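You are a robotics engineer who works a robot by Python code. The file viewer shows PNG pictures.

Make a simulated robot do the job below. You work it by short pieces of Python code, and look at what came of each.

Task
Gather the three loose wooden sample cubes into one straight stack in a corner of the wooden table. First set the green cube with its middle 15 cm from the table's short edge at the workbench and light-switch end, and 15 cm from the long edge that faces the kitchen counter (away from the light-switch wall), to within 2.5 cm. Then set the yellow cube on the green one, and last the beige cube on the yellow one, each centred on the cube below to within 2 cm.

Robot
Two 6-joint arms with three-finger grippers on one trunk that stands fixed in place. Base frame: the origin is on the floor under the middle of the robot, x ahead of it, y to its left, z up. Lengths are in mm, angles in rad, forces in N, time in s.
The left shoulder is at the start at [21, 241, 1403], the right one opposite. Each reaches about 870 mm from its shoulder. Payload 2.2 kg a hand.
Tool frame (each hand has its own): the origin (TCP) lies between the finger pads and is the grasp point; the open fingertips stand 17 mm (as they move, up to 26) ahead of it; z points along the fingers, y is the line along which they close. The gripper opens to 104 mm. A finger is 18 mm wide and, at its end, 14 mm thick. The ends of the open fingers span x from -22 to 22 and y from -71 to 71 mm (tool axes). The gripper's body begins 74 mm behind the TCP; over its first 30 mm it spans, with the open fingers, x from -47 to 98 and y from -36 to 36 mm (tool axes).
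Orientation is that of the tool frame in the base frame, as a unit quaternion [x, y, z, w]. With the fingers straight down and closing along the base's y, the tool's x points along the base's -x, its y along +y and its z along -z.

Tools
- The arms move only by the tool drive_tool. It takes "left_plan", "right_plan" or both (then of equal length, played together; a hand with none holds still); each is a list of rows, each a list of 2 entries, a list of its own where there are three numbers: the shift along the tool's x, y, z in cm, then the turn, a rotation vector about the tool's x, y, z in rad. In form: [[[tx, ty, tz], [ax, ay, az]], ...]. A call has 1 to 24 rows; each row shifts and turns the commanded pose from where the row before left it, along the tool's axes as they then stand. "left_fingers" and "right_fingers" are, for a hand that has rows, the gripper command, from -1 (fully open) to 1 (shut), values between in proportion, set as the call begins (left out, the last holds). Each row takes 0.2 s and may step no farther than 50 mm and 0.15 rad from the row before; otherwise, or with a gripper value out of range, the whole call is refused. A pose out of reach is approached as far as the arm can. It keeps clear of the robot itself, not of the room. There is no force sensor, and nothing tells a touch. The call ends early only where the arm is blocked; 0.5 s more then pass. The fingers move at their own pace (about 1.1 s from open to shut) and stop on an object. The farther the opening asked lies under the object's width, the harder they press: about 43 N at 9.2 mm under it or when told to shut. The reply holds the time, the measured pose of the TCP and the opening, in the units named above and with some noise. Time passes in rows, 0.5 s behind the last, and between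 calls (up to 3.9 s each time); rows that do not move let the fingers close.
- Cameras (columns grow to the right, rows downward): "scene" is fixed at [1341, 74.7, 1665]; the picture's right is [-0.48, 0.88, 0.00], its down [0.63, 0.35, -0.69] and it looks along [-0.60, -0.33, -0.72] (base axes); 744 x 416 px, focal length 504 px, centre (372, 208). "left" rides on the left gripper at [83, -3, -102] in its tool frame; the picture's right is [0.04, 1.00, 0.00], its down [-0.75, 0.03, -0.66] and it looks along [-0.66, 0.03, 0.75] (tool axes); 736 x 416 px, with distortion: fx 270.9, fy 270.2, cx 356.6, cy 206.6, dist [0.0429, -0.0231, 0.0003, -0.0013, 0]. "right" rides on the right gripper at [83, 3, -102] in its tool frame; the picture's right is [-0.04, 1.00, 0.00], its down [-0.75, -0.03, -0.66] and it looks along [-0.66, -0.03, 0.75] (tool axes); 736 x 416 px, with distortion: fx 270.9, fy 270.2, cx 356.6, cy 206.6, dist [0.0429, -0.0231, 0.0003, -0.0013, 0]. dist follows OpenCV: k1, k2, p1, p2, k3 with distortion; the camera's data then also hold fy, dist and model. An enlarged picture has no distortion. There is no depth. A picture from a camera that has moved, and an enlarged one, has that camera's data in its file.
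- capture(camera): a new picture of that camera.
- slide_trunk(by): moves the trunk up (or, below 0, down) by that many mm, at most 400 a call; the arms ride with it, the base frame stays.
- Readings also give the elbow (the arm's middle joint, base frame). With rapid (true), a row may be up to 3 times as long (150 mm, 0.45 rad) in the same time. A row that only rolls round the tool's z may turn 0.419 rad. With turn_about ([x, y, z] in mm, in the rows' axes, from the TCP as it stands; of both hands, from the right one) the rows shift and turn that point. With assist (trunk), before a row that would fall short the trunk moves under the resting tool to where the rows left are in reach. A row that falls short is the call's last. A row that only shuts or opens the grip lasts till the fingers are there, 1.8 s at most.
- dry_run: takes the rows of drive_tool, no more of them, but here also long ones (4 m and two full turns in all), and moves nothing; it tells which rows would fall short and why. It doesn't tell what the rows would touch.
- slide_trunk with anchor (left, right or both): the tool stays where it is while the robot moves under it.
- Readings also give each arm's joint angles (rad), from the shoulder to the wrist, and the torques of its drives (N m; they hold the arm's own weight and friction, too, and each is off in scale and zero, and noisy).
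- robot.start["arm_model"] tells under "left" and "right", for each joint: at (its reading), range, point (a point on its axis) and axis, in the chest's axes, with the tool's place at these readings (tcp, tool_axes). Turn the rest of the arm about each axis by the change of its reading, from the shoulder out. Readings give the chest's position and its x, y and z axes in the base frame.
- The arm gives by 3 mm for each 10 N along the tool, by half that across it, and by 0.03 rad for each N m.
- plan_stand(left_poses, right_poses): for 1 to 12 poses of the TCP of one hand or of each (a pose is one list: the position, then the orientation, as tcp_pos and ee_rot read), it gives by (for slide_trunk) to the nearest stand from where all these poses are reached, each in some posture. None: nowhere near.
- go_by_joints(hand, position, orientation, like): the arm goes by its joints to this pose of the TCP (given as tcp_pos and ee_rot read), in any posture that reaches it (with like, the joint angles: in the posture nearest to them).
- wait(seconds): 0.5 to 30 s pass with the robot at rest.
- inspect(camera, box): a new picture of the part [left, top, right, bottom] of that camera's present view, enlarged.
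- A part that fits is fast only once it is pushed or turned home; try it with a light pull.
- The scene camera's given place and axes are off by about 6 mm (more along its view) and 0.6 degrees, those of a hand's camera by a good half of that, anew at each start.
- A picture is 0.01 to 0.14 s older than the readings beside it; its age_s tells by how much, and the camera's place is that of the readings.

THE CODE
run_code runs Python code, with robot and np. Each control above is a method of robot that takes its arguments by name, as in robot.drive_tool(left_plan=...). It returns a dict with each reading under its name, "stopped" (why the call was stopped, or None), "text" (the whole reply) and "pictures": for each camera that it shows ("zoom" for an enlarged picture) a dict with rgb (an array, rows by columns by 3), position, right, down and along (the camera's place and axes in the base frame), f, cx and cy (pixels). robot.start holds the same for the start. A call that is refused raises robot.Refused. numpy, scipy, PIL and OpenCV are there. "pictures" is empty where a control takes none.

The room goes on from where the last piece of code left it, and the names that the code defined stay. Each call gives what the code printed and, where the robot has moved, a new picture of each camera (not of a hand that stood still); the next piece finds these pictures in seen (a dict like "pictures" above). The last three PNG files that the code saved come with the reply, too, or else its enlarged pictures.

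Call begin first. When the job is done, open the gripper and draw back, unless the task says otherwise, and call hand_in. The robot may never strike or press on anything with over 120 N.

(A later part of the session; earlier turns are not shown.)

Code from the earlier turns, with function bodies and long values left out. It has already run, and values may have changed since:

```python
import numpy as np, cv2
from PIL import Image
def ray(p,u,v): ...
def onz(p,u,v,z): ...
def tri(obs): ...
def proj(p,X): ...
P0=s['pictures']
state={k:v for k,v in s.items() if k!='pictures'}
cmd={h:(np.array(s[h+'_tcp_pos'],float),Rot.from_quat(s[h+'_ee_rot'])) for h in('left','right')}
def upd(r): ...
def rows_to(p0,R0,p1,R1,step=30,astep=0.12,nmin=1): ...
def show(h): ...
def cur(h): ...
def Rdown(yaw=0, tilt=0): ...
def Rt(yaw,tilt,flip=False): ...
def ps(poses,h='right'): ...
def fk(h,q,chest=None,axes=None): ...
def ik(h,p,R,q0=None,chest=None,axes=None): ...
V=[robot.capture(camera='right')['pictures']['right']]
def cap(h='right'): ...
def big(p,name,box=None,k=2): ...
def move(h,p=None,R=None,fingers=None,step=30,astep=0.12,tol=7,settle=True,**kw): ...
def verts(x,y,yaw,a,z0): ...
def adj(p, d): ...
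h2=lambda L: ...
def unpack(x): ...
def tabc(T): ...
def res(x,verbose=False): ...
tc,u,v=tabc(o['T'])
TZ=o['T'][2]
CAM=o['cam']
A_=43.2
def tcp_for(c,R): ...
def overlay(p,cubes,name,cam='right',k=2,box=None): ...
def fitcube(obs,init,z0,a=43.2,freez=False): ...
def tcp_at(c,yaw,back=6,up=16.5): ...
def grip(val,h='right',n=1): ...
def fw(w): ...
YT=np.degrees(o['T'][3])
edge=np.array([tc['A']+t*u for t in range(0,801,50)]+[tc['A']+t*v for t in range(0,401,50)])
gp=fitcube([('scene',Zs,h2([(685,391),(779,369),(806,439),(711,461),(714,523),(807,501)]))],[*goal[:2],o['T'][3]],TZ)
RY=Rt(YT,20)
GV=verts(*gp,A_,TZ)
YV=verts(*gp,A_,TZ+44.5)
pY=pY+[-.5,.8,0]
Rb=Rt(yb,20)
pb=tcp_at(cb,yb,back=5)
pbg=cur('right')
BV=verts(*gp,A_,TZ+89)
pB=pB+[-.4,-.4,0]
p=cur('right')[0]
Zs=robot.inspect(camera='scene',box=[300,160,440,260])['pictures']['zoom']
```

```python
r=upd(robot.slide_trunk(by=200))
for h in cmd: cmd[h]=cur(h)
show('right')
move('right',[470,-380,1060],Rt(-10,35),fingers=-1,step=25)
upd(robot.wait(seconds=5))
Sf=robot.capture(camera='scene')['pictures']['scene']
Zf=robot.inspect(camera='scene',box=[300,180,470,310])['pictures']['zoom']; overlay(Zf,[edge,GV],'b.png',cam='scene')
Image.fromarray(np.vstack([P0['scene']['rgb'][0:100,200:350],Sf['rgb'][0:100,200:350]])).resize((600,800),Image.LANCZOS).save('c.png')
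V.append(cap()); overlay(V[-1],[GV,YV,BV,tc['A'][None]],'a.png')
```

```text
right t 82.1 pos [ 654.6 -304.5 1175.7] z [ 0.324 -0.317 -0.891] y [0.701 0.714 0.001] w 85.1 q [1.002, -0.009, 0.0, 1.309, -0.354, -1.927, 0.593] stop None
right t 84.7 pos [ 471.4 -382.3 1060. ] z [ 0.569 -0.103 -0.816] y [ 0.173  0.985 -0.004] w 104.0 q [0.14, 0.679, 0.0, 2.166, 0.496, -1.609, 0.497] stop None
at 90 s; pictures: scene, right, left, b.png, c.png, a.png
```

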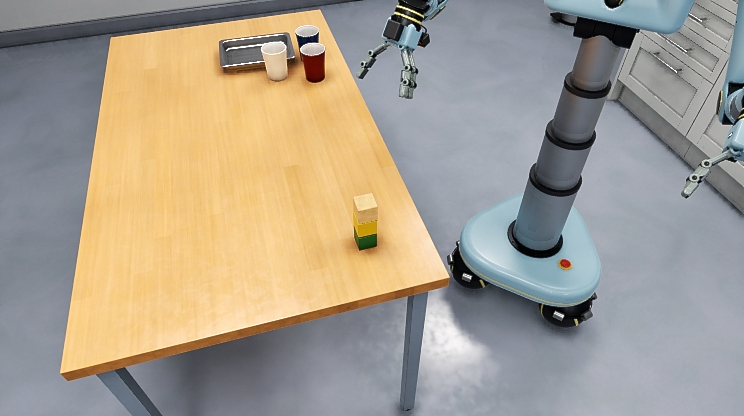

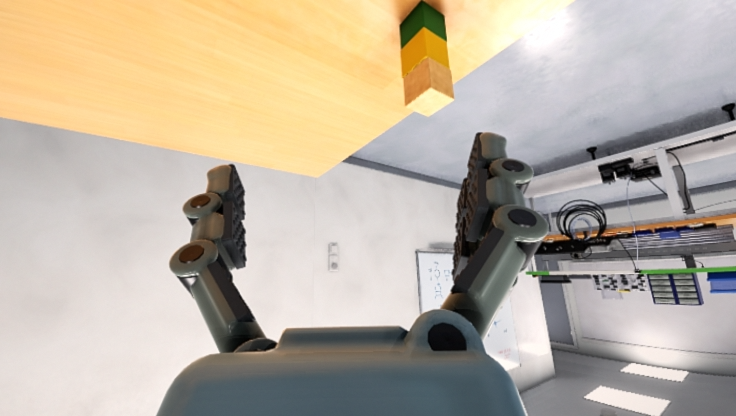

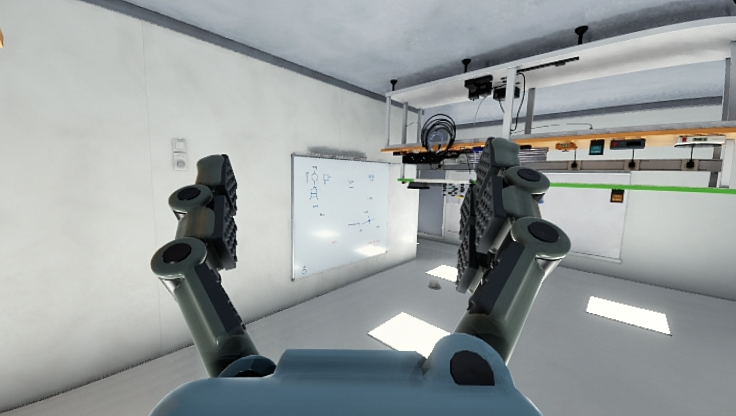

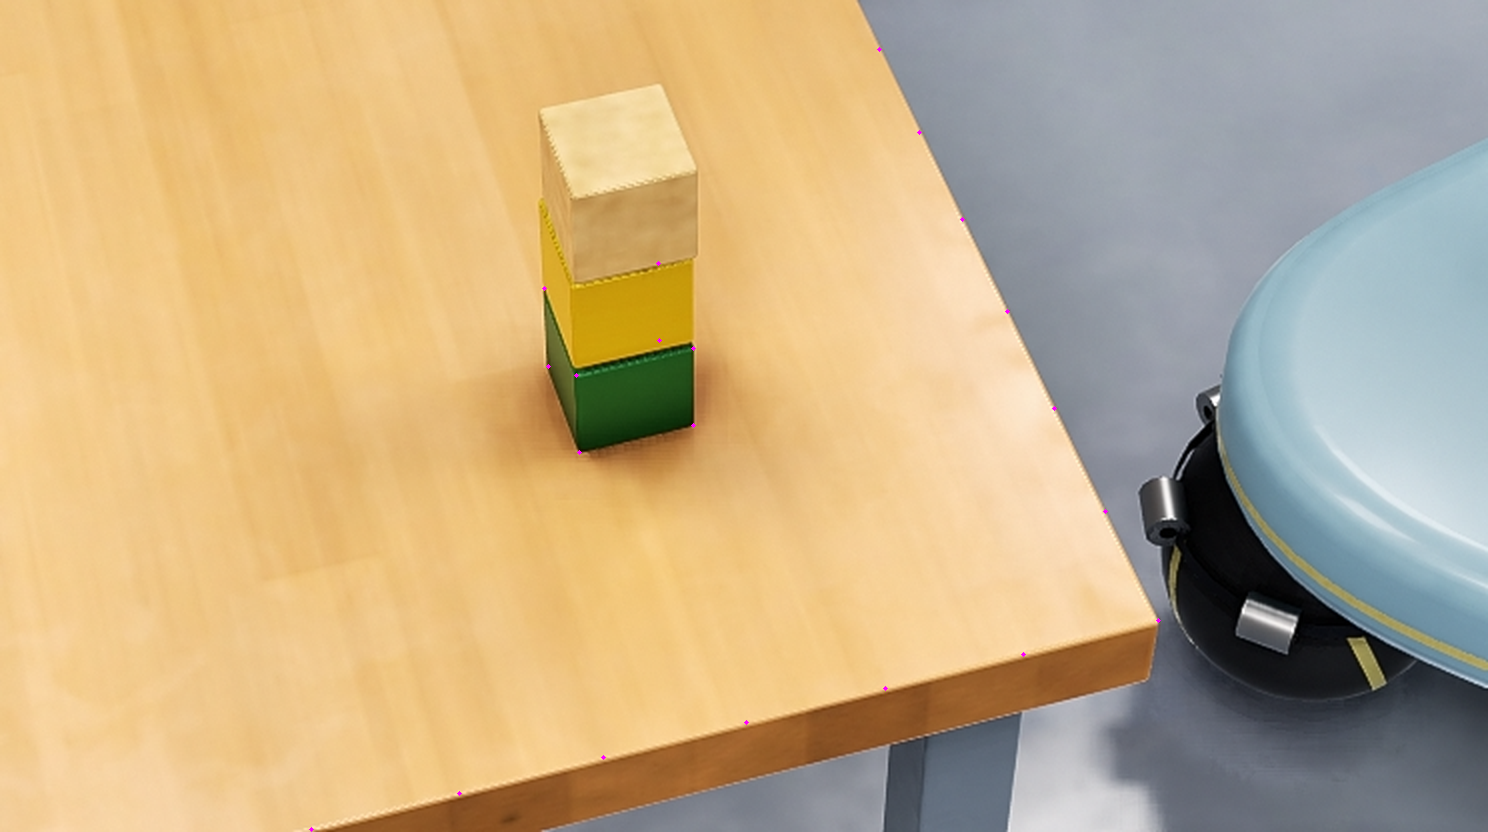

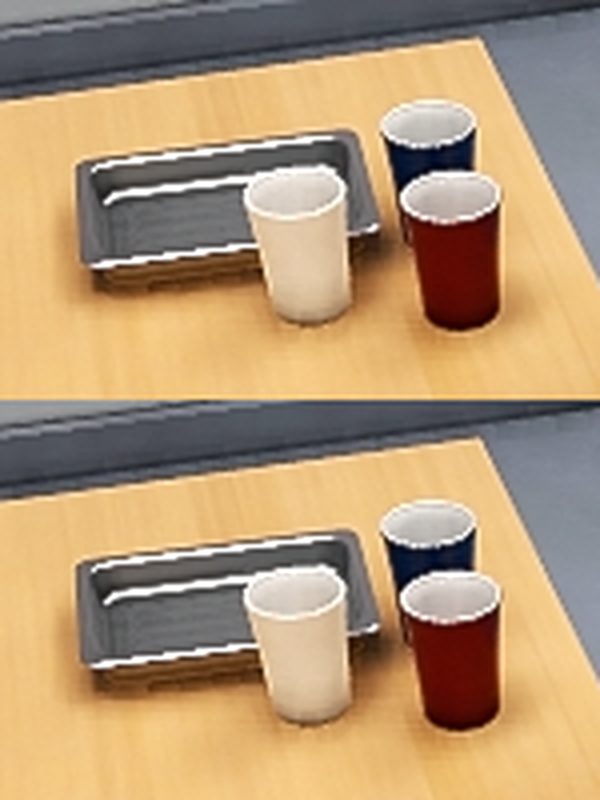

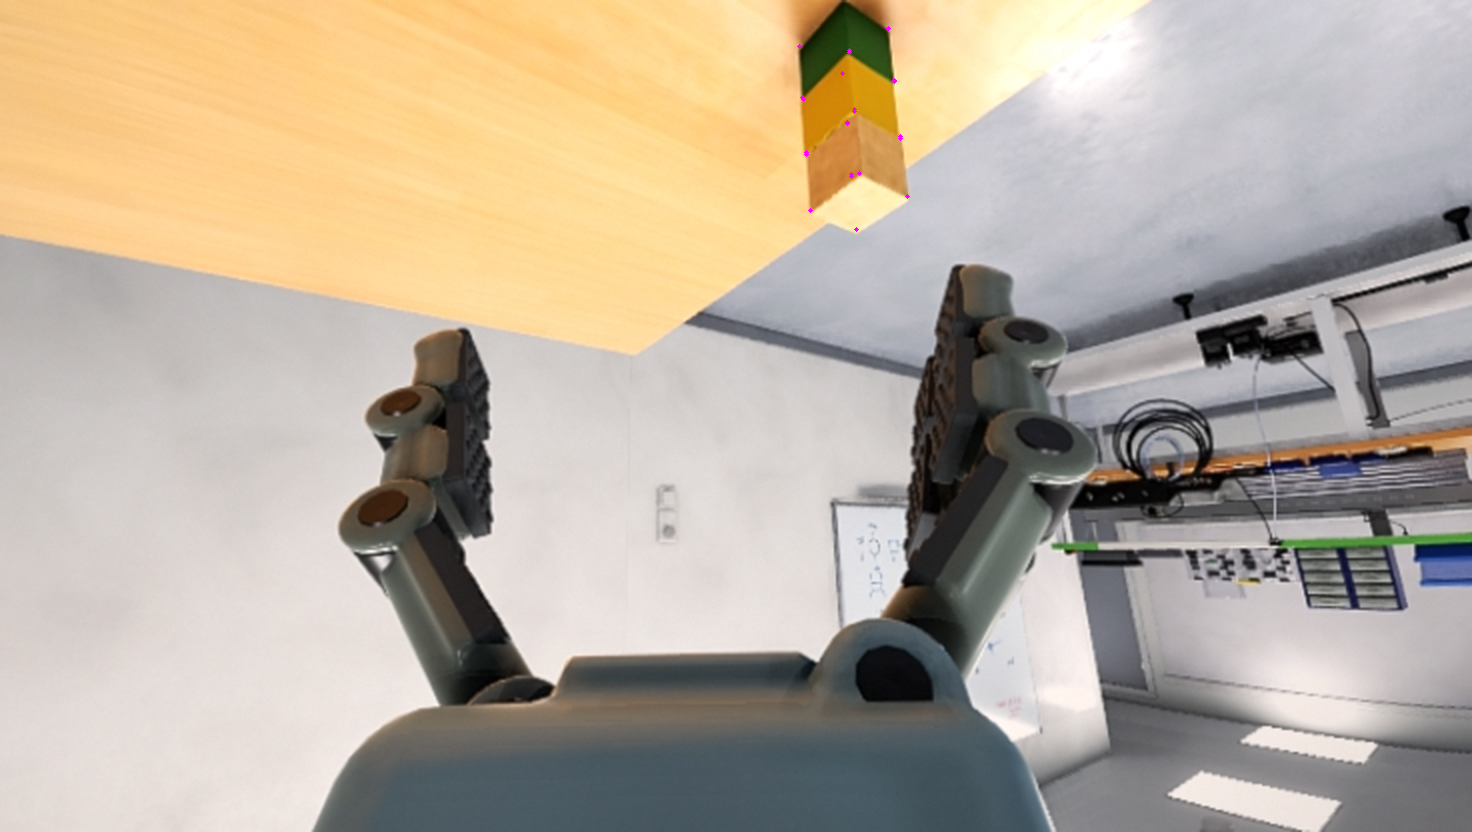

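```python
q=adj(Zf,CAM['scene'])
fg=fitcube([('scene',Zf,h2([(580,452),(693,425),(548,366),(577,375),(693,348)]))],gp,TZ)
fy=fitcube([('scene',Zf,h2([(577,368),(693,341),(574,286),(541,203),(544,288)]))],gp,TZ+44.5)
fb=fitcube([('scene',Zf,h2([(540,109),(660,84),(697,171),(574,197),(576,283),(697,256)]))],gp,TZ+89.5)
def dist(pt,a,b):
    a=onz(q,a[0]/2,a[1]/2,TZ)[:2];b=onz(q,b[0]/2,b[1]/2,TZ)[:2];d=(b-a)/np.linalg.norm(b-a);w=pt[:2]-a
    return abs(d[0]*w[1]-d[1]*w[0])
print('short edge',dist(fg,(1158,622),(311,830)),'long edge',dist(fg,(1158,622),(857,0)))
print('yellow-green',np.linalg.norm(fy[:2]-fg[:2]),'beige-yellow',np.linalg.norm(fb[:2]-fy[:2]))
```

```text
fit [ 673.124 -324.079   -0.765] yaw -43.831002675597794 rms 0.03732043086795119
fit [ 671.866 -324.875   -0.753] yaw -43.1485637644946 rms 0.4276206474325666
fit [ 670.921 -323.928   -0.772] yaw -44.22749981969466 rms 0.13721642849552018
short edge 151.77457768867527 long edge 152.02102740290397
yellow-green 1.4887470637586853 beige-yellow 1.3377076715618093
at 90 s; pictures: none, as the robot has not moved
```

Request:
hand_in()

```text
Handed in.
```

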